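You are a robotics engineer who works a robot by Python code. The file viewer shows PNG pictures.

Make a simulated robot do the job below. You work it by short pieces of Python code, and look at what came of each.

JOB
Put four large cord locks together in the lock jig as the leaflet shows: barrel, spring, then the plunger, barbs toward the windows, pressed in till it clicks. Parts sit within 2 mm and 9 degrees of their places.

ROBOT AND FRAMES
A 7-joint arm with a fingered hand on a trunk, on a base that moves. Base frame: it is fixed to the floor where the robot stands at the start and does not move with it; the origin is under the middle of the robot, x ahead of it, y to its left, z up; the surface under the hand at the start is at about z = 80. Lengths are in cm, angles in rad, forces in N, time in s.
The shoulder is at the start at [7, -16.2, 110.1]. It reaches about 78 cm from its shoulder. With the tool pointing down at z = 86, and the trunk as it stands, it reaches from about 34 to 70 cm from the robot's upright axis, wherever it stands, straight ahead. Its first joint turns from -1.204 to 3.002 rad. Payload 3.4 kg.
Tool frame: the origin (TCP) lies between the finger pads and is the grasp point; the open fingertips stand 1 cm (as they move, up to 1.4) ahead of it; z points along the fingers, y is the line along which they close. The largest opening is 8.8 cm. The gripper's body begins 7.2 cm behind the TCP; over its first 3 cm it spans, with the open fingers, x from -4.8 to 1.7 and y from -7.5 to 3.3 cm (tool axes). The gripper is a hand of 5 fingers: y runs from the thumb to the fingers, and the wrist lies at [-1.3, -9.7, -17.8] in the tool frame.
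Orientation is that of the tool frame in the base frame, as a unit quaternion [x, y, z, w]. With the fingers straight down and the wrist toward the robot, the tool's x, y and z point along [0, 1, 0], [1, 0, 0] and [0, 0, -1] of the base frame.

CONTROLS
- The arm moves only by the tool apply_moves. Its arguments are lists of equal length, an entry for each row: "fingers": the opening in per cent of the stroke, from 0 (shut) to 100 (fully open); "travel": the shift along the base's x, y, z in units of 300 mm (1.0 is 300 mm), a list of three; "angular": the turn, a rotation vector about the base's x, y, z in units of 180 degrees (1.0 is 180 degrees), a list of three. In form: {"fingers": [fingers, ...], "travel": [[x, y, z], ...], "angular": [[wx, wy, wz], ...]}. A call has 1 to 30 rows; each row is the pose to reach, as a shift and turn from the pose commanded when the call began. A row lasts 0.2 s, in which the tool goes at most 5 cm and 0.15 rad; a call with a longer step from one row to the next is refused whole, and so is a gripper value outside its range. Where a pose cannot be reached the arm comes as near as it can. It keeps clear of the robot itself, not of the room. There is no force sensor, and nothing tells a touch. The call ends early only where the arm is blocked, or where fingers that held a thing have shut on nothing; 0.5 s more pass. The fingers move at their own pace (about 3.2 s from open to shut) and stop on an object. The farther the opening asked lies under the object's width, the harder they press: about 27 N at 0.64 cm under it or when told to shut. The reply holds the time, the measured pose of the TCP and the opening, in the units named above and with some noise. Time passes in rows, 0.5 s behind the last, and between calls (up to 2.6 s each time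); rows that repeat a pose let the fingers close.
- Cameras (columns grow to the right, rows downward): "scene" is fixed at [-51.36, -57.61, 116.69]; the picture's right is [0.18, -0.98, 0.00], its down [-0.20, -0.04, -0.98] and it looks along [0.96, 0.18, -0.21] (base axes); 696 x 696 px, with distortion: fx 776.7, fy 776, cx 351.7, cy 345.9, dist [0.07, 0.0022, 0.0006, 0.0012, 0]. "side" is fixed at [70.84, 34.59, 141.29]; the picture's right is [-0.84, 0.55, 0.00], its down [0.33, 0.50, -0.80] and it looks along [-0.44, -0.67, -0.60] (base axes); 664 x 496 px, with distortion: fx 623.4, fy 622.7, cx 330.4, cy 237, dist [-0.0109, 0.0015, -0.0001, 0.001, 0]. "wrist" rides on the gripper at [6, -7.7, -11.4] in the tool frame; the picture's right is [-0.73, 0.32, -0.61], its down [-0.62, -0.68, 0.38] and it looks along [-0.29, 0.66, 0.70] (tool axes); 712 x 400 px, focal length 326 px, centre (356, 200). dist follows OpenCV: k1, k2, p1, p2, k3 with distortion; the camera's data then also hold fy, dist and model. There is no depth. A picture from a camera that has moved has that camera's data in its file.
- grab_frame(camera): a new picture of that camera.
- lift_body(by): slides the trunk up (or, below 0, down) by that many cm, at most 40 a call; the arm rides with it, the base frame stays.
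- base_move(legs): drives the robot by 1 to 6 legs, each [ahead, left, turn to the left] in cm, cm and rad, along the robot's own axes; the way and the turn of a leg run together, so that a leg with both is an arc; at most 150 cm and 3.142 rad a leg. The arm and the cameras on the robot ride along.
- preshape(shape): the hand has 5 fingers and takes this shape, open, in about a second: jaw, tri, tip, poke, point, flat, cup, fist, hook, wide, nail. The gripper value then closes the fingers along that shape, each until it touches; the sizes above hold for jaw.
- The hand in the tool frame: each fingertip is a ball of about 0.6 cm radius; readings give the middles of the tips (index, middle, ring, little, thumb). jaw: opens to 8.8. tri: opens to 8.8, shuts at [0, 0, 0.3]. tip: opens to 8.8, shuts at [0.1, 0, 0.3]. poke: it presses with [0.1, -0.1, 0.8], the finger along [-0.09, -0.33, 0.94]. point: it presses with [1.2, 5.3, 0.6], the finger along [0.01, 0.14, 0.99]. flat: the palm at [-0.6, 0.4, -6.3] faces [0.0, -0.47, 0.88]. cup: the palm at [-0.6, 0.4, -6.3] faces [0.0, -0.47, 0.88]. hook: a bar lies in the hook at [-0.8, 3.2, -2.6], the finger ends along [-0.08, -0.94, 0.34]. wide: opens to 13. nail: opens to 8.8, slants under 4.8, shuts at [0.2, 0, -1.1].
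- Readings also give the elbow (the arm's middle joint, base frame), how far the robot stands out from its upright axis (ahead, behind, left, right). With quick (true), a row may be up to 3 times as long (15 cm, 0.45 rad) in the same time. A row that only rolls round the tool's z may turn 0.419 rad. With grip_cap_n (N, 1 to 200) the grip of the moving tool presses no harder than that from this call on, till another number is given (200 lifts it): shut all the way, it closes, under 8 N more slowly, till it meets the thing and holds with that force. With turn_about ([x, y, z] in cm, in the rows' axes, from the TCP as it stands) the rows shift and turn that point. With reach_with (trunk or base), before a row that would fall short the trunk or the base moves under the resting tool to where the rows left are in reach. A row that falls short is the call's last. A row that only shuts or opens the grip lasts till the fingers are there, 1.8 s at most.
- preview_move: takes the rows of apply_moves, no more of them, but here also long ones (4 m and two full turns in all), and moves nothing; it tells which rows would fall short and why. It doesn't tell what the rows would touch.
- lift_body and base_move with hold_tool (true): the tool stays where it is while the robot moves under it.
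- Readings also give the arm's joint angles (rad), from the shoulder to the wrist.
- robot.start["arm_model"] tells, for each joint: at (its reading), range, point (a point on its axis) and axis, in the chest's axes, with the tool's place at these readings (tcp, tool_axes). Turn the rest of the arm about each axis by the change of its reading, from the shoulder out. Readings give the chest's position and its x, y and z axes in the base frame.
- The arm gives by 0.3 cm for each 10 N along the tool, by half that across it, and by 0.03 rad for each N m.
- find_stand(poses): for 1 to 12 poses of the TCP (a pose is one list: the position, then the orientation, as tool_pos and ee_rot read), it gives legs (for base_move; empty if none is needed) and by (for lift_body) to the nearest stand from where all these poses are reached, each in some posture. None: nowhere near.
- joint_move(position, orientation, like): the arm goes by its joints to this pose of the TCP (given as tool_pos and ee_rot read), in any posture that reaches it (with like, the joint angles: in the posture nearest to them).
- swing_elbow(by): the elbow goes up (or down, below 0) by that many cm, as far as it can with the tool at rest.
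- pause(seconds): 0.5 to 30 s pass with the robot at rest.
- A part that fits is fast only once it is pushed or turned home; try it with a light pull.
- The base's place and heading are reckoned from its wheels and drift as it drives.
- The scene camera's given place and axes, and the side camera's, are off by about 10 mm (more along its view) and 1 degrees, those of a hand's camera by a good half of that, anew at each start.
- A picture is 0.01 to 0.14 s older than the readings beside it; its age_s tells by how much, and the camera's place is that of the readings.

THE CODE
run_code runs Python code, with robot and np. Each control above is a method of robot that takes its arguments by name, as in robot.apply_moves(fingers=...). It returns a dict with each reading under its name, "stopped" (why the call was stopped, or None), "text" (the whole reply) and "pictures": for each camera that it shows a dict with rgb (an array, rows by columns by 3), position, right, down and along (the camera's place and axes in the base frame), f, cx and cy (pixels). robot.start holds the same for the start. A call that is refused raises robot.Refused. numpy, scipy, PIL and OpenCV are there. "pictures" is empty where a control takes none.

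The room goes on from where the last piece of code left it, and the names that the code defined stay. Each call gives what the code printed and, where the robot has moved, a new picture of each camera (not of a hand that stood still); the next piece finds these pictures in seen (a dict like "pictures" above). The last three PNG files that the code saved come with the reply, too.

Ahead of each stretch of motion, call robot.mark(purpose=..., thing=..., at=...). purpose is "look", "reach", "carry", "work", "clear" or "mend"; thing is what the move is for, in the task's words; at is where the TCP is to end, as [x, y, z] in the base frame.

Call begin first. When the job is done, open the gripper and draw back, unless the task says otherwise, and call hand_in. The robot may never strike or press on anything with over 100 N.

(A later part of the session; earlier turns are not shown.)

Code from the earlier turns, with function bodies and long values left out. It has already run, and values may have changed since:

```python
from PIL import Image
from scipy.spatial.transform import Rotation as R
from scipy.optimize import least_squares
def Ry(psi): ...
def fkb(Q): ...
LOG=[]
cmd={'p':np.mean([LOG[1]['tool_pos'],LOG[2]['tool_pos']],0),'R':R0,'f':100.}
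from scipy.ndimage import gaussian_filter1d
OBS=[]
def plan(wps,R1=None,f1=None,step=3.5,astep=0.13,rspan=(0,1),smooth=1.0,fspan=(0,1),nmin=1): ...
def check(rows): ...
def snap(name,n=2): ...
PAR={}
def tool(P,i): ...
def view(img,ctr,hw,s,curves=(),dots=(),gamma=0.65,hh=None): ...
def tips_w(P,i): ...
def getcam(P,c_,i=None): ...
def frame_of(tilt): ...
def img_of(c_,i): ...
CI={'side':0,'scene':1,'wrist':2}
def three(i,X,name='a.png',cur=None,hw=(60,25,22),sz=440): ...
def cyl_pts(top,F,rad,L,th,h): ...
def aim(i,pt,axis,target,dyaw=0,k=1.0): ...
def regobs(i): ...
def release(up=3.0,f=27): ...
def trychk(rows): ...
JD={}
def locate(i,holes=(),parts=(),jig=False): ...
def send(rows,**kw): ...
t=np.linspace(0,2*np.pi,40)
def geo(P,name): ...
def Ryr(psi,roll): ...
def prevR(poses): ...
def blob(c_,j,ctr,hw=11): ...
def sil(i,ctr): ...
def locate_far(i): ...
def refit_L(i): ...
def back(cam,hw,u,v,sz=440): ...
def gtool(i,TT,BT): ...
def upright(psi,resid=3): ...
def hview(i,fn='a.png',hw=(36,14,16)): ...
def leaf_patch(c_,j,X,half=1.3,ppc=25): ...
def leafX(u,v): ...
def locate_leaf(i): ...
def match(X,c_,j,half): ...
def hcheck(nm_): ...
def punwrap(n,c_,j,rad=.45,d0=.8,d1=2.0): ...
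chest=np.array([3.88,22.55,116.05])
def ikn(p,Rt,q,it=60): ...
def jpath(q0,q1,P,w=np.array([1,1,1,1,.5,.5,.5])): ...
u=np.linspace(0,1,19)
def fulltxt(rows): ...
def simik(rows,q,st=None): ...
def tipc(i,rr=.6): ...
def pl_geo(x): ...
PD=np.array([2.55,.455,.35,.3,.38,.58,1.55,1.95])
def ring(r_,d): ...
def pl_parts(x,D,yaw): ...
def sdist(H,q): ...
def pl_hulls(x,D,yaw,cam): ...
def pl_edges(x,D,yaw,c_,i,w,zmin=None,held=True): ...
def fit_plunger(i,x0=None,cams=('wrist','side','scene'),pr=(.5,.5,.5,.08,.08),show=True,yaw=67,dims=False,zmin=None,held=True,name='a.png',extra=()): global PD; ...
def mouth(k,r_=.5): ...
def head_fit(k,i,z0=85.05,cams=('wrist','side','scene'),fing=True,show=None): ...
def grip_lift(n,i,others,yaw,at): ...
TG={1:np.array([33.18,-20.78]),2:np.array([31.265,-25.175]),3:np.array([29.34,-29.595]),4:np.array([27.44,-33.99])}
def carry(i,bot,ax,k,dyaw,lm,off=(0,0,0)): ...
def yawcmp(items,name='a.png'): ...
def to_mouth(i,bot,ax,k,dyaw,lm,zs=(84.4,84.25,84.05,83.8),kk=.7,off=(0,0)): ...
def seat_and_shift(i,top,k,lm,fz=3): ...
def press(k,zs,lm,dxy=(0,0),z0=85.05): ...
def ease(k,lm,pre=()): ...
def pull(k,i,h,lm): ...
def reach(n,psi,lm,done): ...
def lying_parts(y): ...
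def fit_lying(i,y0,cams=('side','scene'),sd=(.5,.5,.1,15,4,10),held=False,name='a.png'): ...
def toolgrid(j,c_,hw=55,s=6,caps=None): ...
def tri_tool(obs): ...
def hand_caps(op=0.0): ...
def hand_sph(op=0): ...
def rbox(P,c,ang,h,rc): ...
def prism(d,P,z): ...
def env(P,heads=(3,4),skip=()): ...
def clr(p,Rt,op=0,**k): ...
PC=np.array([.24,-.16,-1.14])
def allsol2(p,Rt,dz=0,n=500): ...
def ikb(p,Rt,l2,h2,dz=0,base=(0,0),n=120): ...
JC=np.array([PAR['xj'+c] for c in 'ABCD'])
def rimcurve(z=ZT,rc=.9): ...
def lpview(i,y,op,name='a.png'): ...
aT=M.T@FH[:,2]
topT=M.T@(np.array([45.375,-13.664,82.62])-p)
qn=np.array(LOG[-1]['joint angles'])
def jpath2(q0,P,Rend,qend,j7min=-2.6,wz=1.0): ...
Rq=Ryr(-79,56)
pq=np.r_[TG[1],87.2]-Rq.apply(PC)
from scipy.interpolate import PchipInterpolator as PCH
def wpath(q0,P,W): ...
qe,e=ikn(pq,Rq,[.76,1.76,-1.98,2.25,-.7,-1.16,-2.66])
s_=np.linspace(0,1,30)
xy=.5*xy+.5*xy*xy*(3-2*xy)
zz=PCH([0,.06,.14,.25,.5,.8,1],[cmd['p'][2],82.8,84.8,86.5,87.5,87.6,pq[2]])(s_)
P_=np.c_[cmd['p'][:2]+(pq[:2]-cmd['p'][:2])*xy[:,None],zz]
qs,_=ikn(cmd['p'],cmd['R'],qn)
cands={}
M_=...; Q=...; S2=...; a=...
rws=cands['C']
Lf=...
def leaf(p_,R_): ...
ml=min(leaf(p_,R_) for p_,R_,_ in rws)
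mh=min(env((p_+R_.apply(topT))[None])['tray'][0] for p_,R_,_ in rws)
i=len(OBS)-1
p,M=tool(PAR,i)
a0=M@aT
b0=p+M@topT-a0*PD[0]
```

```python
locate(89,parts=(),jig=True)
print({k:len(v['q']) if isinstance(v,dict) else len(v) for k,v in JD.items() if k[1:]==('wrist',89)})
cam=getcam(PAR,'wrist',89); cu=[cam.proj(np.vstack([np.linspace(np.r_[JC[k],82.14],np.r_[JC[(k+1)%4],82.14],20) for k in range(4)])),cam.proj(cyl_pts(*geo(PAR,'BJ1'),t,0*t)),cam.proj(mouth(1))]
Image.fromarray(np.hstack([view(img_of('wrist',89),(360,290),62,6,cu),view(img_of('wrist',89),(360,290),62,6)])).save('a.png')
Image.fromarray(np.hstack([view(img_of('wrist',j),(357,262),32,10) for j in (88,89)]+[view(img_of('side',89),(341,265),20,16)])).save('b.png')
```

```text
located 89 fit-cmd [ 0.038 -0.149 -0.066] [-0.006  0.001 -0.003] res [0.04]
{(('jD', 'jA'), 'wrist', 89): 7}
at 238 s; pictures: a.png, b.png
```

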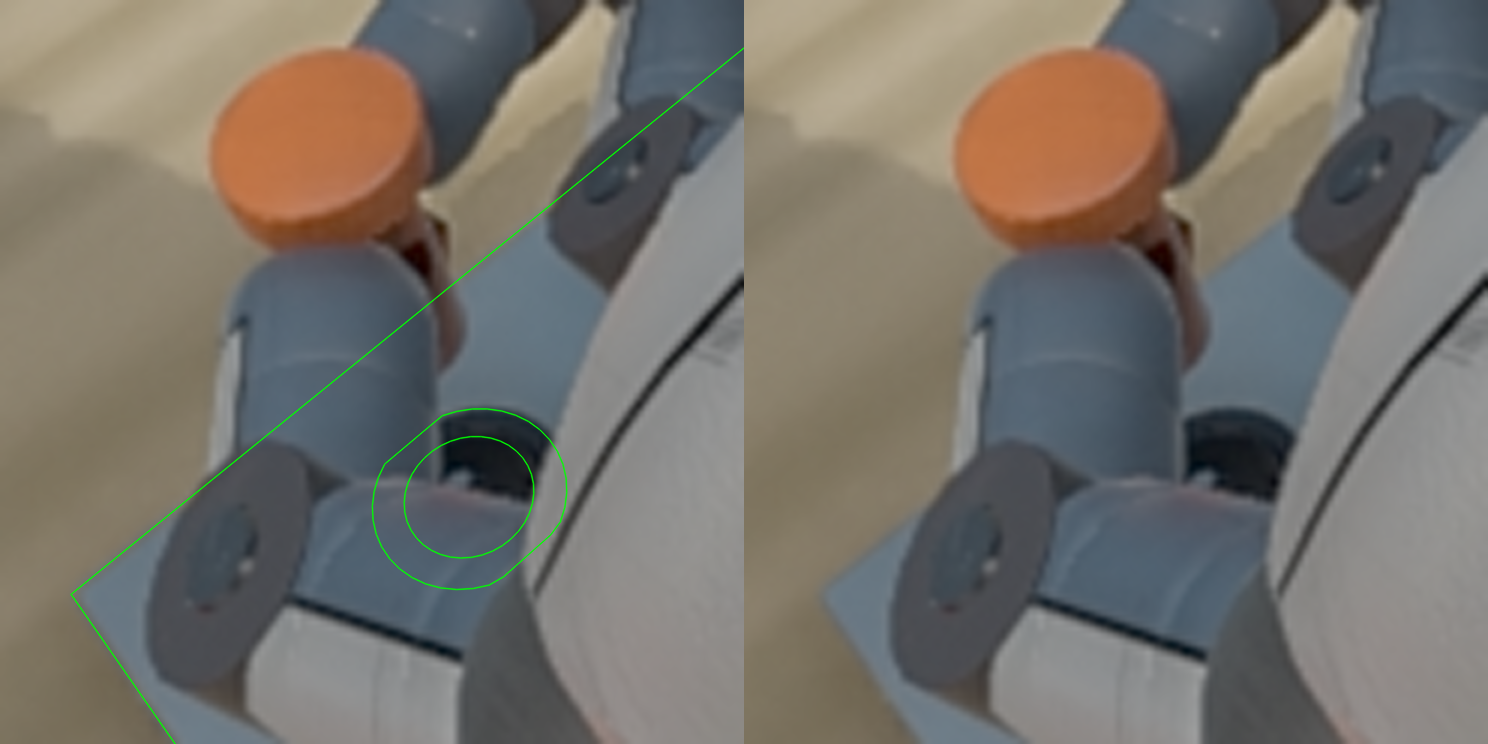

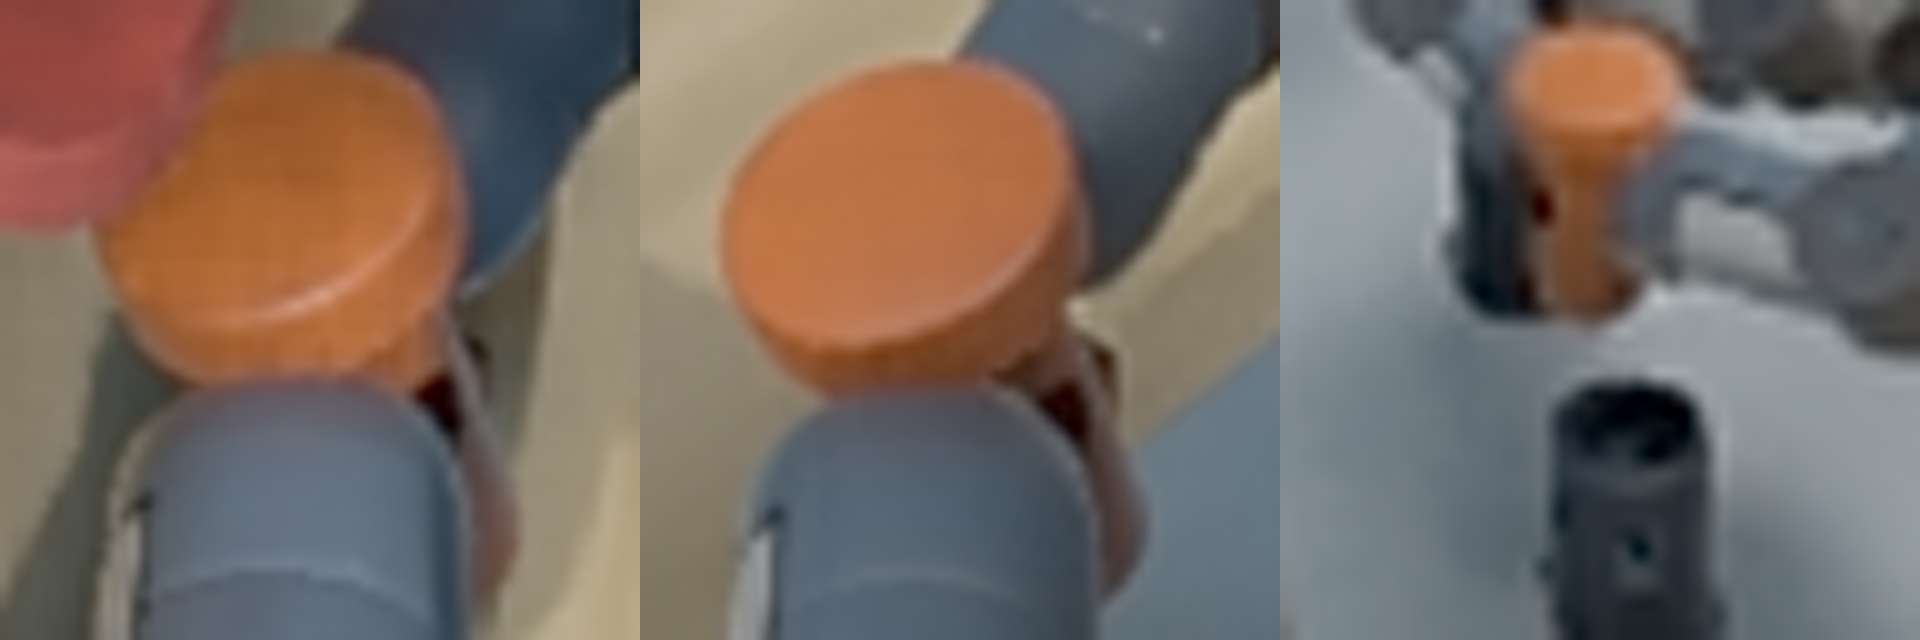

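```python
def fit_lp(i,x0,yaw,man=None,pr=(.3,.3,.3,.08,.08),zmin=None,name='a.png',k=1):
    p,M=tool(PAR,i); x=np.array(x0,float); x0=x.copy(); S=hand_sph(.15)[:60]
    for it in range(3):
        E={}
        for c_ in ('wrist','side'):
            cam,q=pl_edges(x,PD,yaw,c_,i,3 if it==0 else 2,zmin,held=False)
            tt=np.array(OBS[i]['r']['fingertips'][4]); ok=np.ones(len(q),bool); d=cam.ray(q)
            for s_ in np.linspace(0,1,6): ok&=np.linalg.norm(np.cross(d,p+M@(tt+s_*np.array([-.15,-1.9,-.6]))-cam.pos),axis=1)>(.72 if c_=='wrist' else .8)
            q=q[ok]
            if c_=='wrist' and man is not None: q=np.vstack([q[q[:,1]<268],np.repeat(man,3,0)])
            E[c_]=cam,q
        def res(x,raw=False):
            o=[np.min([sdist(H,q) for H in pl_hulls(x,PD,yaw,cam)[:2]],0)-PAR['bias'][CI[c_]+3] for c_,(cam,q) in E.items()]
            if raw: return [float(np.median(np.abs(a)).round(2)) for a in o]
            return np.r_[np.concatenate(o)/.35,(x-x0)/pr]
        s=least_squares(res,x,loss='soft_l1',max_nfev=12); x=s.x
    F=frame_of(x[3:5]); top=x[:3]+F[:,2]*PD[0]
    print('bottom',x[:3],'top',top,'tilt',F[:2,2],'sd',np.sqrt(np.diag(np.linalg.inv(s.jac.T@s.jac))),'in tool top',M.T@(top-p),'axis',M.T@F[:,2],res(x,True))
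    T=[]
    for c_,h_ in (('wrist',40),('side',20)):
        cam=getcam(PAR,c_,i); cu=[H.points[H.vertices] for H in pl_hulls(x,PD,yaw,cam)]+[(cam.proj(mouth(k)),(0,255,255))]; ctr=cam.proj(x[:3]+F[:,2]*.6)
        T.append(np.vstack([view(img_of(c_,i),ctr,h_,280//h_,cu,E[c_][1]),view(img_of(c_,i),ctr,h_,280//h_)]))
    Image.fromarray(np.hstack(T)).save(name); return x[:3],F[:,2]
man=(np.array([(1075,320),(1100,385),(1122,450),(1140,500),(1146,530),(1140,560),(1122,588),(1105,603)])-[640,0]+.5)/10-.5+[325,230]
bot,ax=fit_lp(89,np.r_[b0+[.12,0,0],0,0],67,man)
```

```text
bottom [ 33.407 -20.993  85.583] top [ 33.463 -21.038  88.069] tilt [ 0.023 -0.018] sd [0.009 0.012 0.011 0.004 0.005] in tool top [ 1.136  0.006 -1.483] axis [ 0.838  0.028 -0.545] [0.12, 0.18]
at 238 s; pictures: a.png
```

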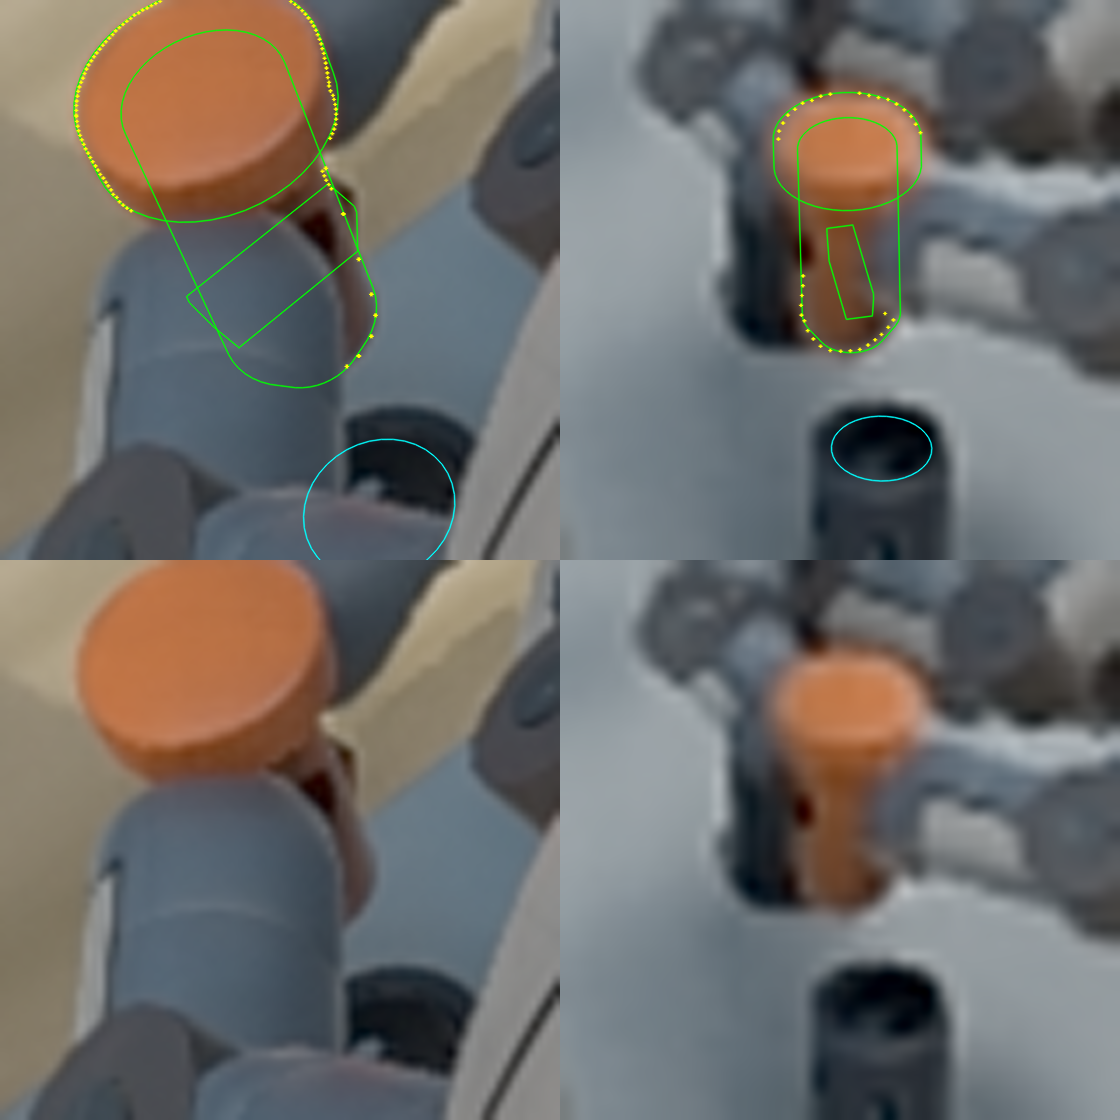

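```python
pc,Rc=aim(89,bot,ax,np.r_[TG[1],0],k=.6); p,M=tool(PAR,89); co=p-cmd['p']
for z in (83.8,83.6,83.4): c=clr(pc+co+[0,0,z],Rc,.2); print(z,{n:c[n] for n in ('jig','b1','b2')},clr(pc+co+[0,0,z],Rc,.6)['b2'])
topT=M.T@(bot+ax*PD[0]-p); aT=M.T@ax
rows=[(pc+[0,0,85.3],Rc,0),(pc+[0,0,84.8],Rc,0),(pc+[0,0,84.35],Rc,0)]
check(rows); r=send(rows)
snap('LP mouth',3); i=len(OBS)-1; regobs(i); locate(i,jig=True)
p,M=tool(PAR,i); a0=M@aT; b0=p+M@topT-a0*PD[0]; print(b0,a0)
bot,ax=fit_lp(i,np.r_[b0,a0[:2]],67,None,pr=(.15,.15,.15,.02,.02))
cam=getcam(PAR,'wrist',i); cu=[cam.proj(np.vstack([np.linspace(np.r_[JC[k],82.14],np.r_[JC[(k+1)%4],82.14],20) for k in range(4)])),cam.proj(cyl_pts(*geo(PAR,'BJ1'),t,0*t)),cam.proj(mouth(1))]
Image.fromarray(np.hstack([view(img_of('wrist',i),(350,280),62,5,cu),view(img_of('wrist',i),(350,280),62,5)])).save('b.png')
```

```text
83.8 {'jig': 0.67, 'b1': 0.65, 'b2': 0.49} 0.49
83.6 {'jig': 0.47, 'b1': 0.46, 'b2': 0.41} 0.41
83.4 {'jig': 0.27, 'b1': 0.28, 'b2': 0.26} 0.26
t 239.0 stop None cmd [ 33.77  -20.561  85.138] err [ 0.02  -0.269  0.092] rot [-0.001  0.004 -0.001] gap 0.57 tips [[0.3, 0.96, -1.03], [-0.64, -0.23, -4.37], [0.13, -1.0, -1.16]] q [ 1.26  1.76 -2.46  2.21 -0.74 -1.16 -2.71]
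90 LP mouth tcp from cam - cmd [ 0.012 -0.233 -0.003] [-0.002  0.003 -0.001]
located 90 fit-cmd [ 0.013 -0.256 -0.034] [-0.002  0.004 -0.001] res [0.05]
[ 33.153 -20.885  84.384] [ 0.012 -0.011  1.   ]
bottom [ 33.184 -20.963  84.356] top [ 33.196 -20.914  86.843] tilt [0.005 0.02 ] sd [0.013 0.015 0.01  0.007 0.007] in tool top [ 1.119  0.008 -1.458] axis [ 0.838 -0.004 -0.546] [0.14, 0.13]
at 239 s; pictures: scene, wrist, side, a.png, b.png
```

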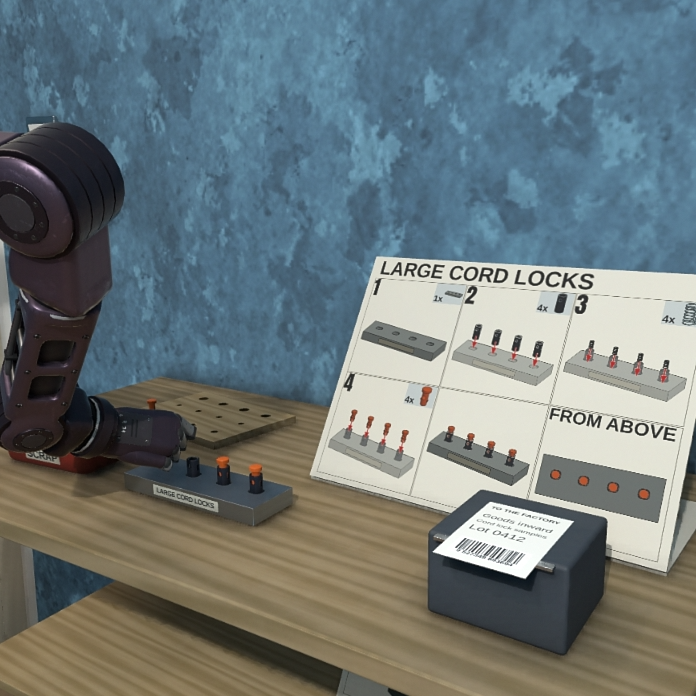

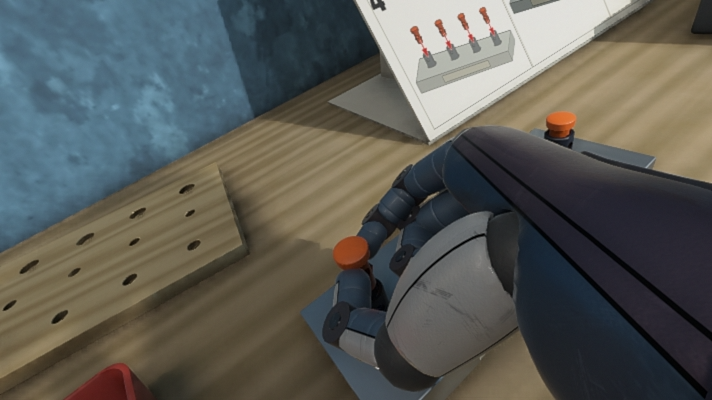

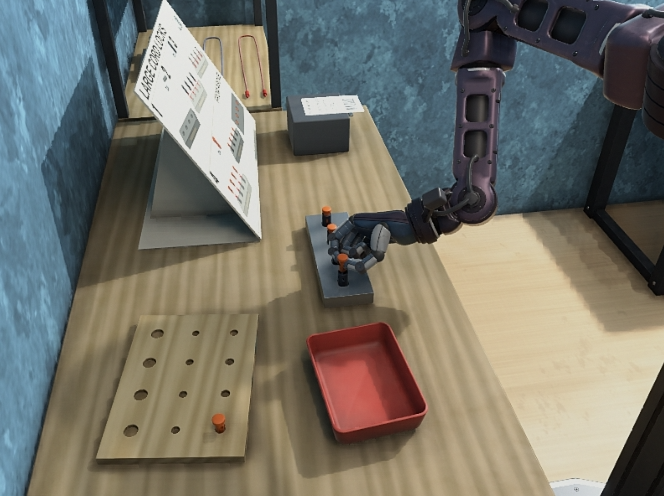

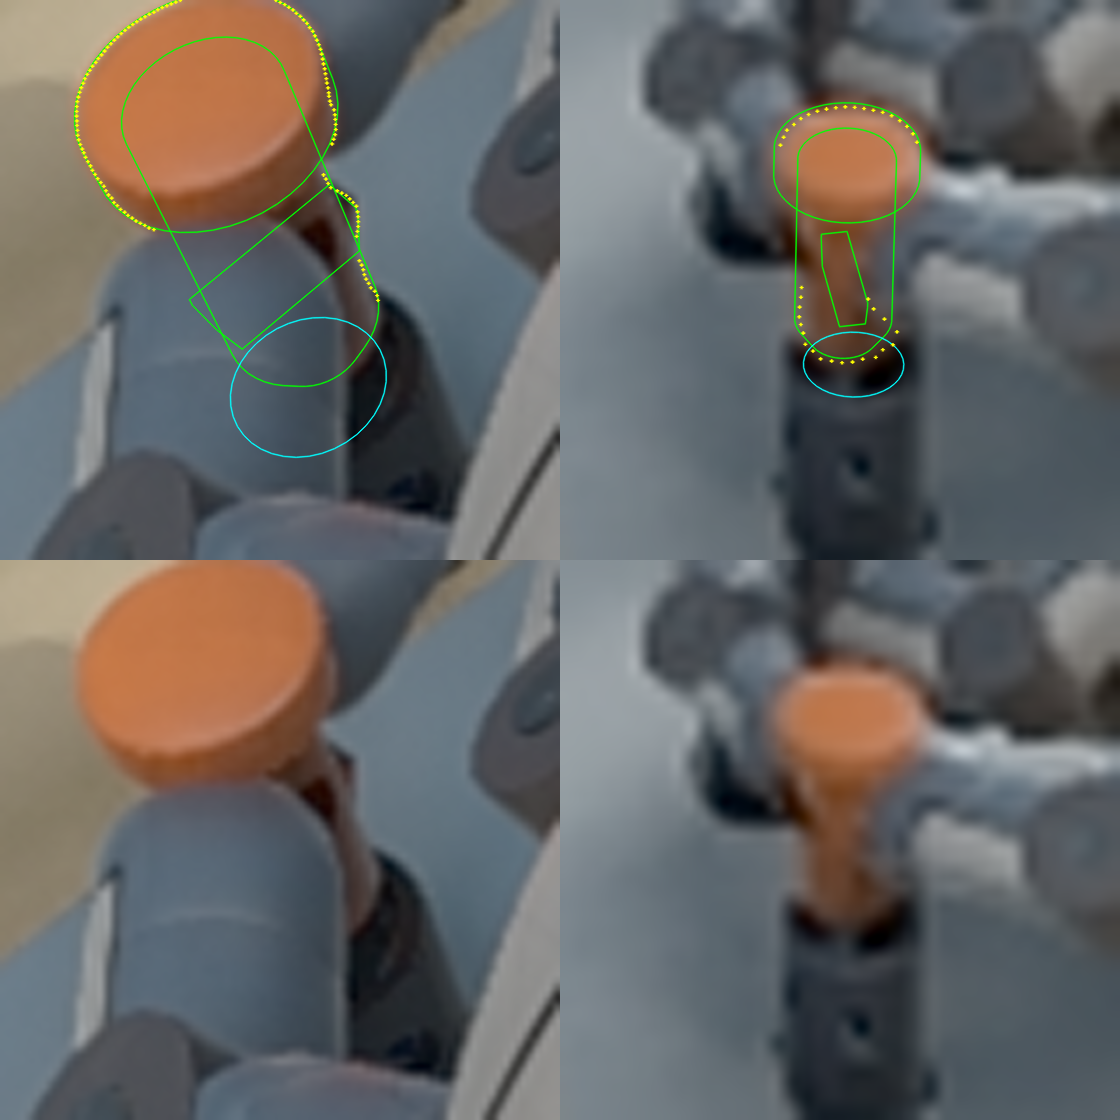

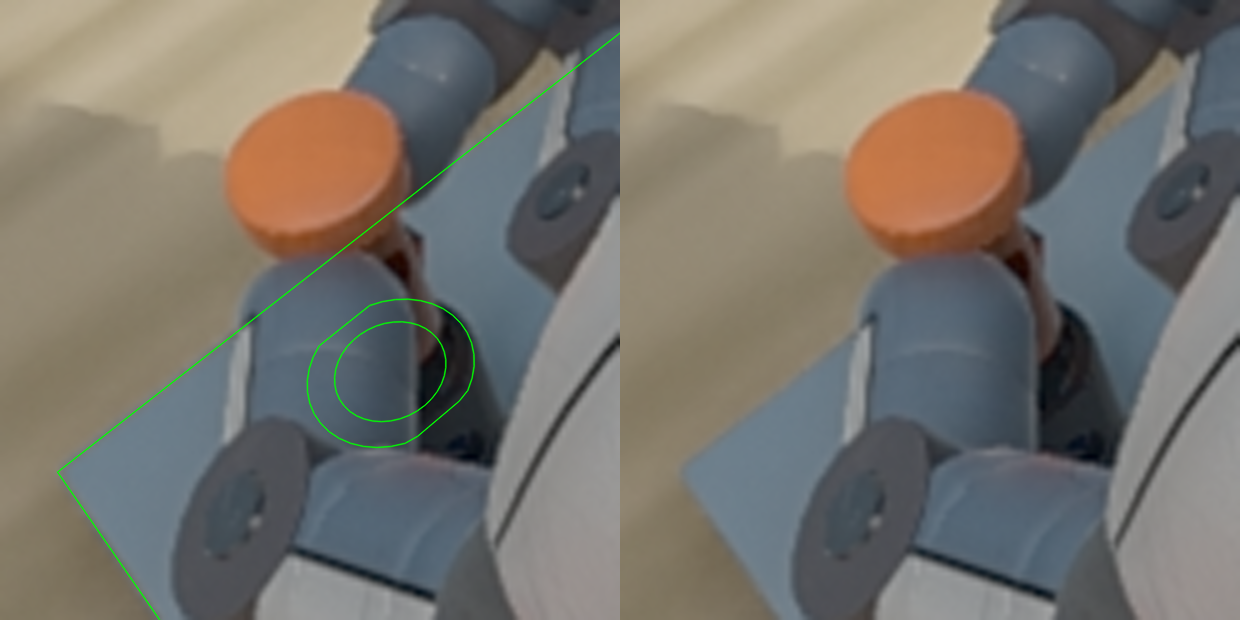

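```python
pc=cmd['p']+[0,.14,0]
rows=[(pc+[0,0,dz],Rc,0) for dz in (-.05,-.2,-.4,-.62)]
r=send(rows)
snap('LP in',3); i=len(OBS)-1; regobs(i); locate(i,jig=True)
p,M=tool(PAR,i); a0=M@aT; b0=p+M@topT-a0*PD[0]; print(b0,a0)
bot,ax=fit_lp(i,np.r_[b0,a0[:2]],67,None,pr=(.15,.15,.15,.02,.02),zmin=84.15)
```

```text
t 240.2 stop None cmd [ 33.77  -20.421  84.518] err [-0.11   0.011  0.152] rot [-0.001  0.004 -0.001] gap 0.57 tips [[0.3, 0.96, -1.03], [-0.64, -0.23, -4.37], [0.13, -1.0, -1.16]] q [ 1.18  1.7  -2.43  2.19 -0.74 -1.21 -2.66]
91 LP in tcp from cam - cmd [ 0.062 -0.147  0.03 ] [-0.003  0.003 -0.002]
located 91 fit-cmd [ 0.018 -0.081 -0.006] [-0.002  0.004 -0.002] res []
[ 33.157 -20.57   83.792] [ 0.012 -0.011  1.   ]
bottom [ 33.085 -20.63   83.907] top [ 33.143 -20.521  86.391] tilt [0.023 0.044] sd [0.021 0.021 0.012 0.009 0.009] in tool top [ 1.214 -0.077 -1.57 ] axis [ 0.85  -0.024 -0.527] [0.16, 0.1]
at 240 s; pictures: scene, wrist, side, a.png
```

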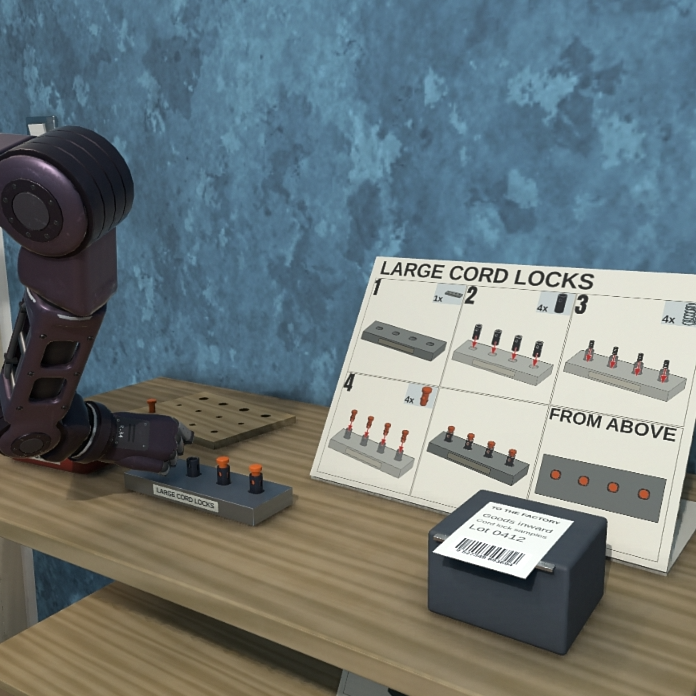

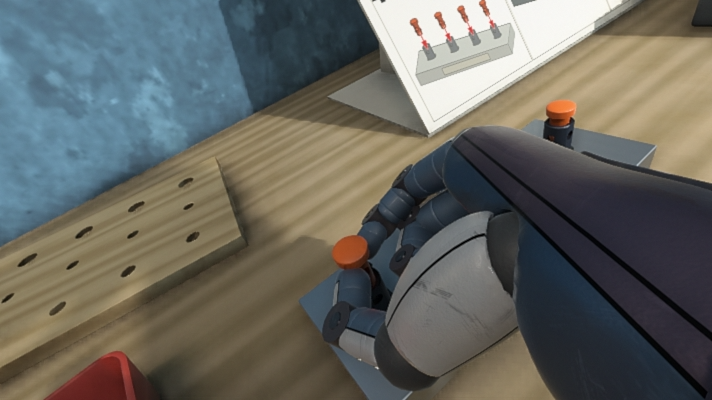

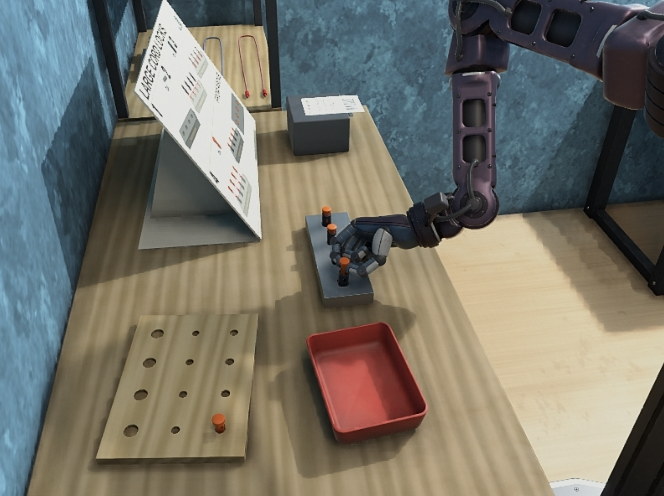

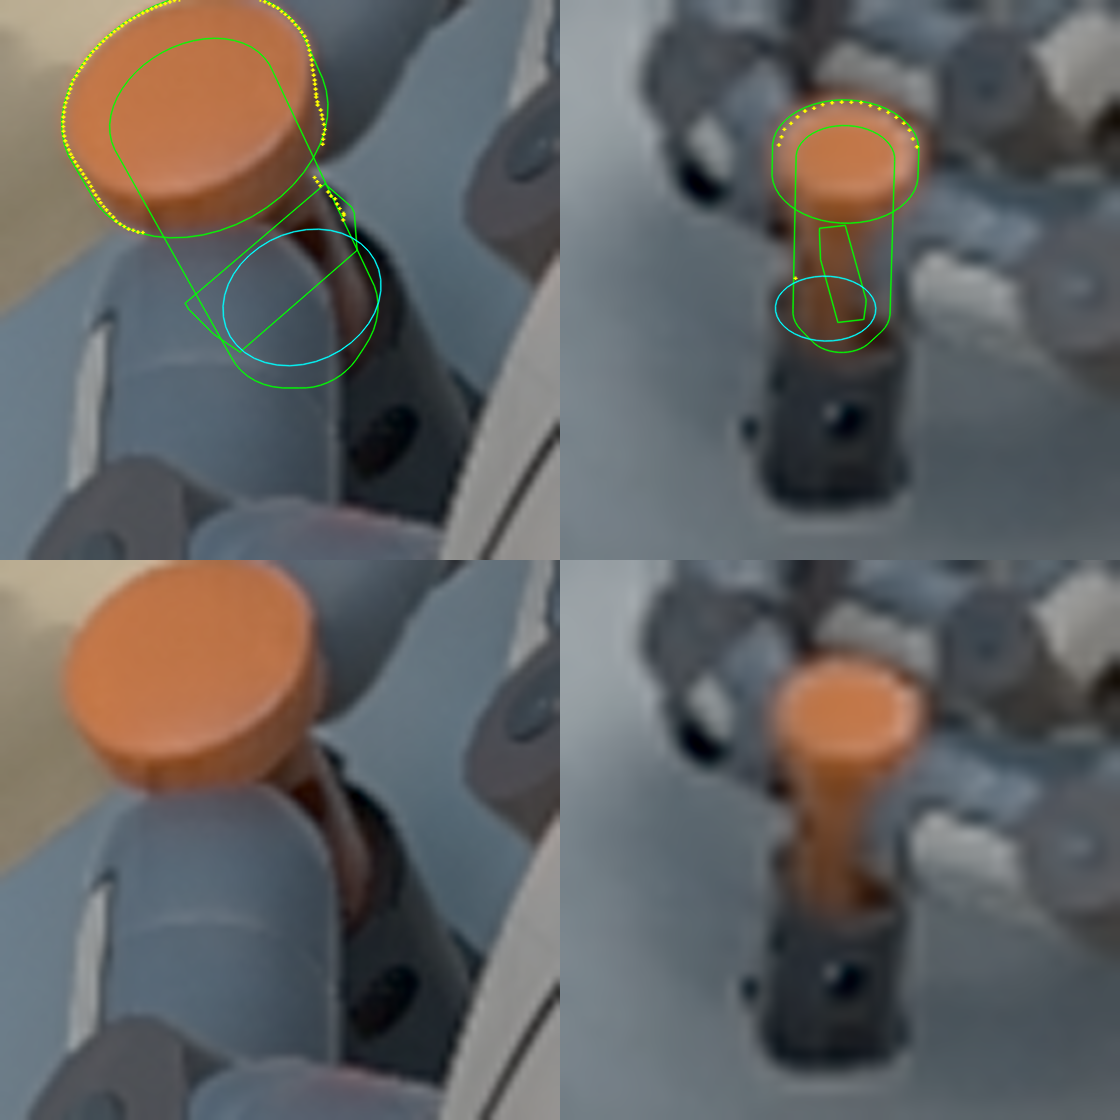

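```python
pc=cmd['p']+[.04,-.11,0]
r=send([(pc+[0,0,dz],Rc,0) for dz in (-.12,-.25,-.38)])
snap('LP in2',3); i=len(OBS)-1; regobs(i)
p,M=tool(PAR,i); a0=M@aT; b0=p+M@topT-a0*PD[0]; print(b0,a0,clr(p,R.from_matrix(M),.2))
bot,ax=fit_lp(i,np.r_[b0,a0[:2]],67,None,pr=(.15,.15,.15,.02,.02),zmin=84.15)
```

```text
t 241.3 stop None cmd [ 33.81  -20.531  84.138] err [-0.09  -0.039  0.082] rot [-0.001  0.004 -0.001] gap 0.64 tips [[0.31, 0.97, -1.07], [-0.69, -0.37, -4.52], [0.25, -0.91, -1.21]] q [ 1.02  1.67 -2.3   2.18 -0.74 -1.23 -2.63]
92 LP in2 tcp from cam - cmd [-0.087 -0.128  0.003] [-0.003  0.004 -0.002]
[ 33.158 -20.689  83.384] [ 0.013 -0.011  1.   ] {'tray': 6.9, 'board': 12.63, 'table': 2.49, 'jig': 0.28, 'b1': 0.27, 'b2': 0.32, 'b3': 3.97, 'b4': 8.1, 'P1': 26.29}
bottom [ 33.084 -20.825  83.63 ] top [ 33.248 -20.728  86.11 ] tilt [0.066 0.039] sd [0.026 0.024 0.015 0.01  0.009] in tool top [ 1.366  0.032 -1.569] axis [ 0.871 -0.011 -0.492] [0.12, 0.43]
at 241 s; pictures: scene, wrist, side, a.png
```

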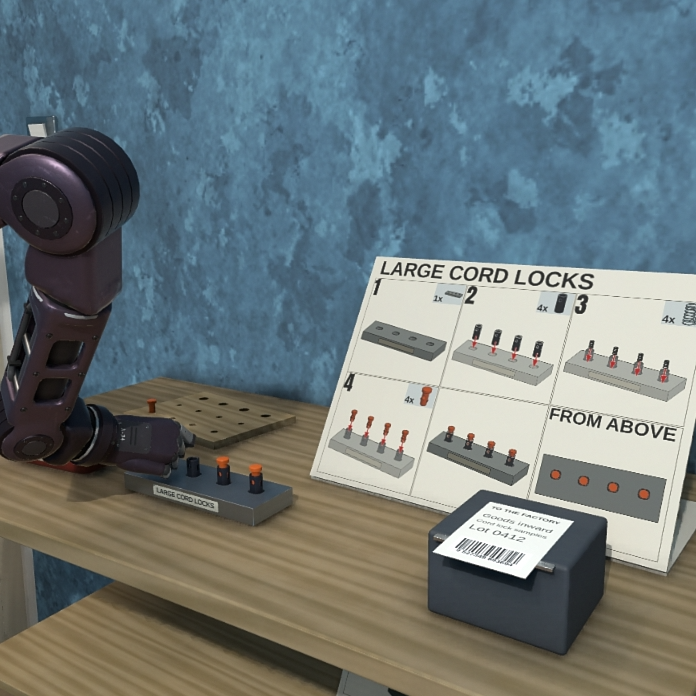

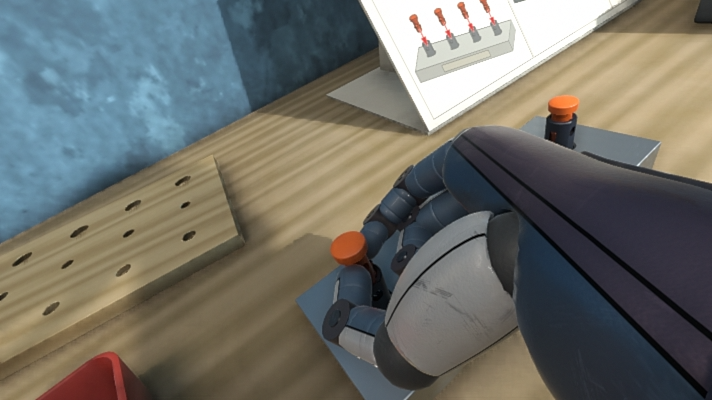

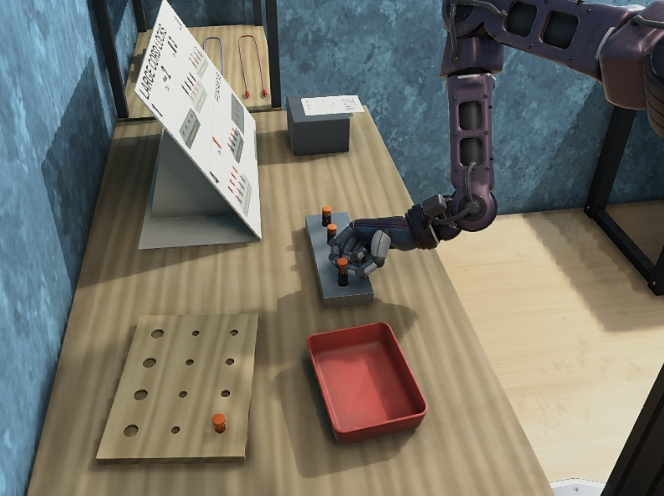

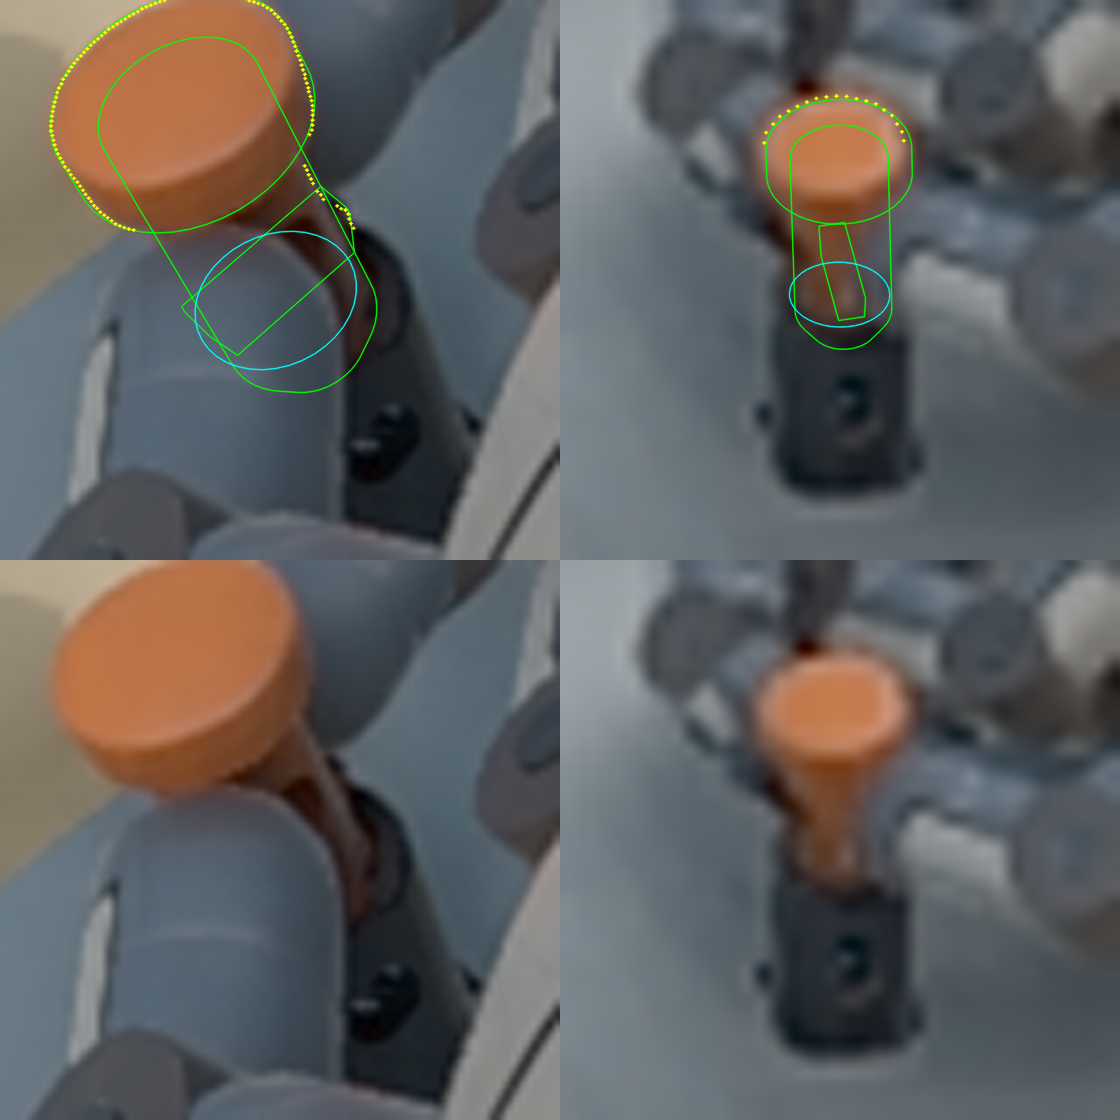

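```python
r=send(release(4.0,25))
snap('LP released',3); i=len(OBS)-1; regobs(i)
Image.fromarray(np.vstack([np.hstack([view(img_of('wrist',j),(357,270),50,6),view(img_of('side',j),(342,270),25,12)]) for j in (i-1,i)])).save('b.png')
```

```text
t 242.8 stop None cmd [ 33.81  -20.531  84.138] err [-0.05   0.011 -0.118] rot [-0.001  0.004 -0.001] gap 2.27 tips [[0.19, 1.73, -0.96], [-0.65, -0.28, -3.96], [0.19, -1.82, -1.19]] q [ 1.02  1.67 -2.3   2.18 -0.74 -1.23 -2.63]
93 LP released tcp from cam - cmd [ 0.05   0.039 -0.111] [-0.002  0.006 -0.001]
at 243 s; pictures: scene, wrist, side, b.png
```

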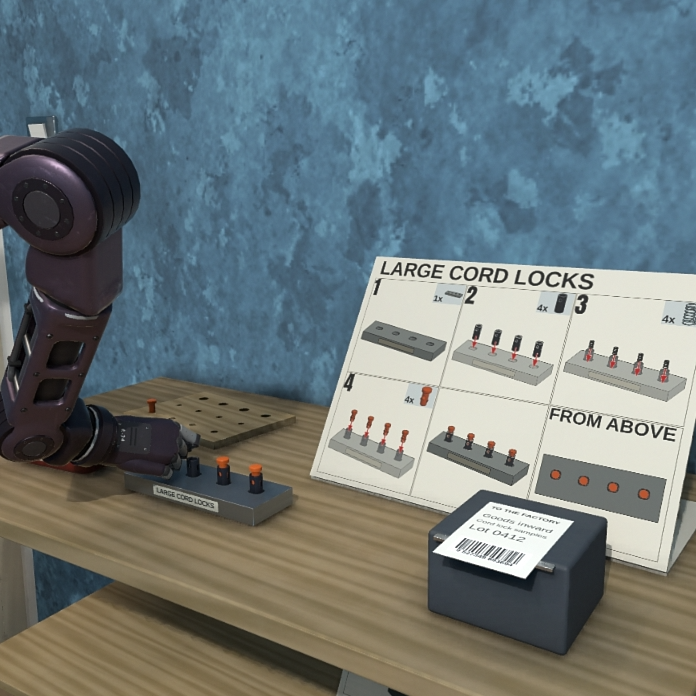

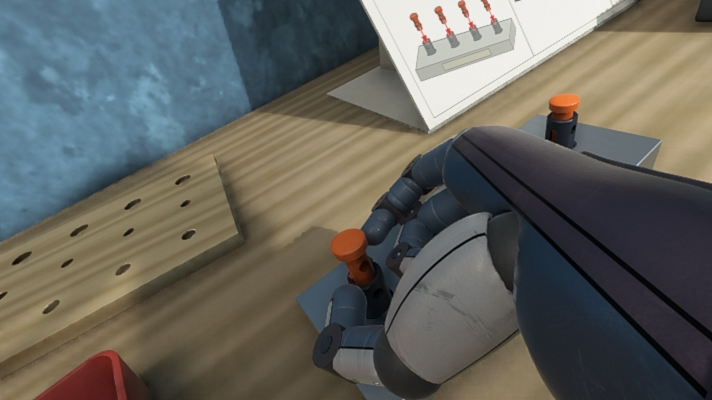

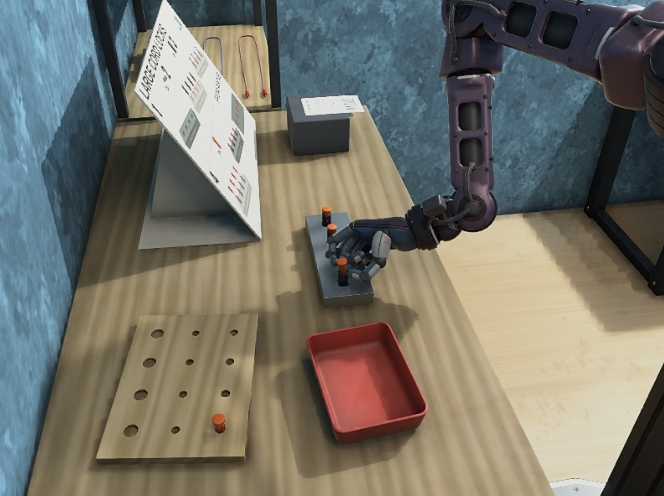

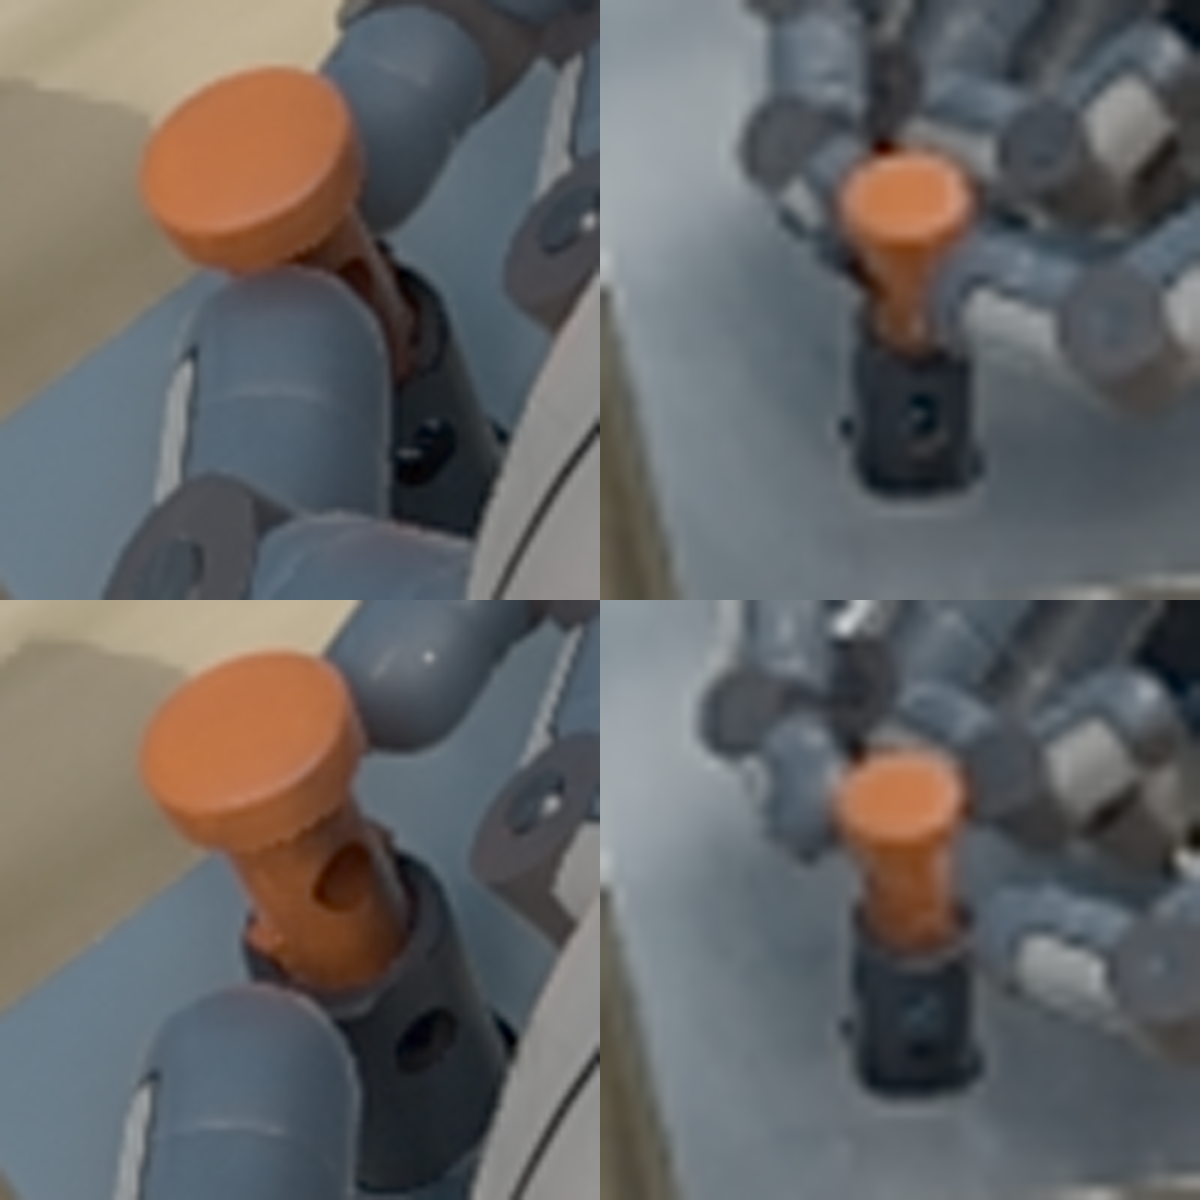

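```python
locate(93,parts=(),jig=True)
bot,ax=fit_plunger(93,x0=np.r_[TG[1],83.6,0,0],cams=('wrist','side'),zmin=84.15,held=False,pr=(.1,.1,.3,.08,.08),extra=[mouth(1)])
yawcmp([(93,bot,ax,1)],'b.png')
p,M=tool(PAR,93); print(tips_w(PAR,93)[[0,2]],bot+ax*PD[0])
qn=np.array(LOG[-1]['joint angles'])
pu=cmd['p']+[-.5,-.3,7.5]; rowsU=plan([cmd['p']+[0,-.1,2.2],pu],None,30,step=2.0,smooth=.5); qa=simik(rowsU,qn)[-1]; print(qa,trychk(rowsU))
for pe in ([33.2,-20.8,92],[33,-22,93],[33.2,-20.8,94]):
    qq,e=ikn(np.array(pe,float),Ry(-30),[1.45,1.95,-2.0,2.2,-2.5,.8,-1.95]); a,M_,A,Pp=fkb(qa+(qq-qa)*u[:,None]); a=a+chest
    print(pe,qq.round(2),a[9].round(1),a[:,2].min(),min(min(clr(a[k],R.from_matrix(M_[k]),1,heads=(1,3,4)).values()) for k in range(len(a))))
```

```text
located 93 fit-cmd [ 0.028 -0.033 -0.114] [-0.001  0.005 -0.001] res [0.36]
plunger bottom [ 33.125 -20.737  83.657] top [ 33.31  -20.749  86.138] tilt [ 0.074 -0.005] | in tool: top [ 1.451  0.11  -1.632] bottom [-0.711  0.028 -0.407] [159, 19] [0.08, 0.44]
code133:10: RuntimeWarning: All-NaN slice encountered
  P3=top-np.outer(hs,F[:,2])+s_*v*.46; u=cam.proj(P3); n=cam.proj(P3+s_*v)-u; sc=np.linalg.norm(n,axis=1).mean(); off,_=find_edges(FEAT['orange2'](im),u,n/sc,2,15); o.append(np.nanmedian(off[4:])/sc)
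code133:15: RuntimeWarning: invalid value encountered in scalar divide
  pr=raw[(d>1.1)&(d<1.45),:,0].mean(0)/raw[(d>1.8),:,0].mean(0); w=np.clip(.85-pr,0,1); print(j,'cord hole at',(w*th).sum()/w.sum()%180)
93 cord hole at nan
[[ 33.484 -22.385  84.738]
 [ 32.622 -18.935  84.816]] [ 33.31  -20.749  86.138]
[ 1.027  1.986 -2.066  2.392 -0.632 -1.007 -2.843] ok
[33.2, -20.8, 92] [ 1.47  2.04 -1.78  2.34 -2.34  0.95 -2.04] [35.7 -5.5 94.4] 90.5188497654713 5.85
[33, -22, 93] [ 1.47  2.06 -1.73  2.31 -2.26  0.94 -2.12] [36.2 -6.7 94.9] 91.51037639189391 5.9
[33.2, -20.8, 94] [ 1.49  2.06 -1.71  2.36 -2.25  1.   -2.1 ] [36.2 -5.6 95.4] 91.63817906050488 5.9
at 243 s; pictures: scene, wrist, side, a.png, b.png
```

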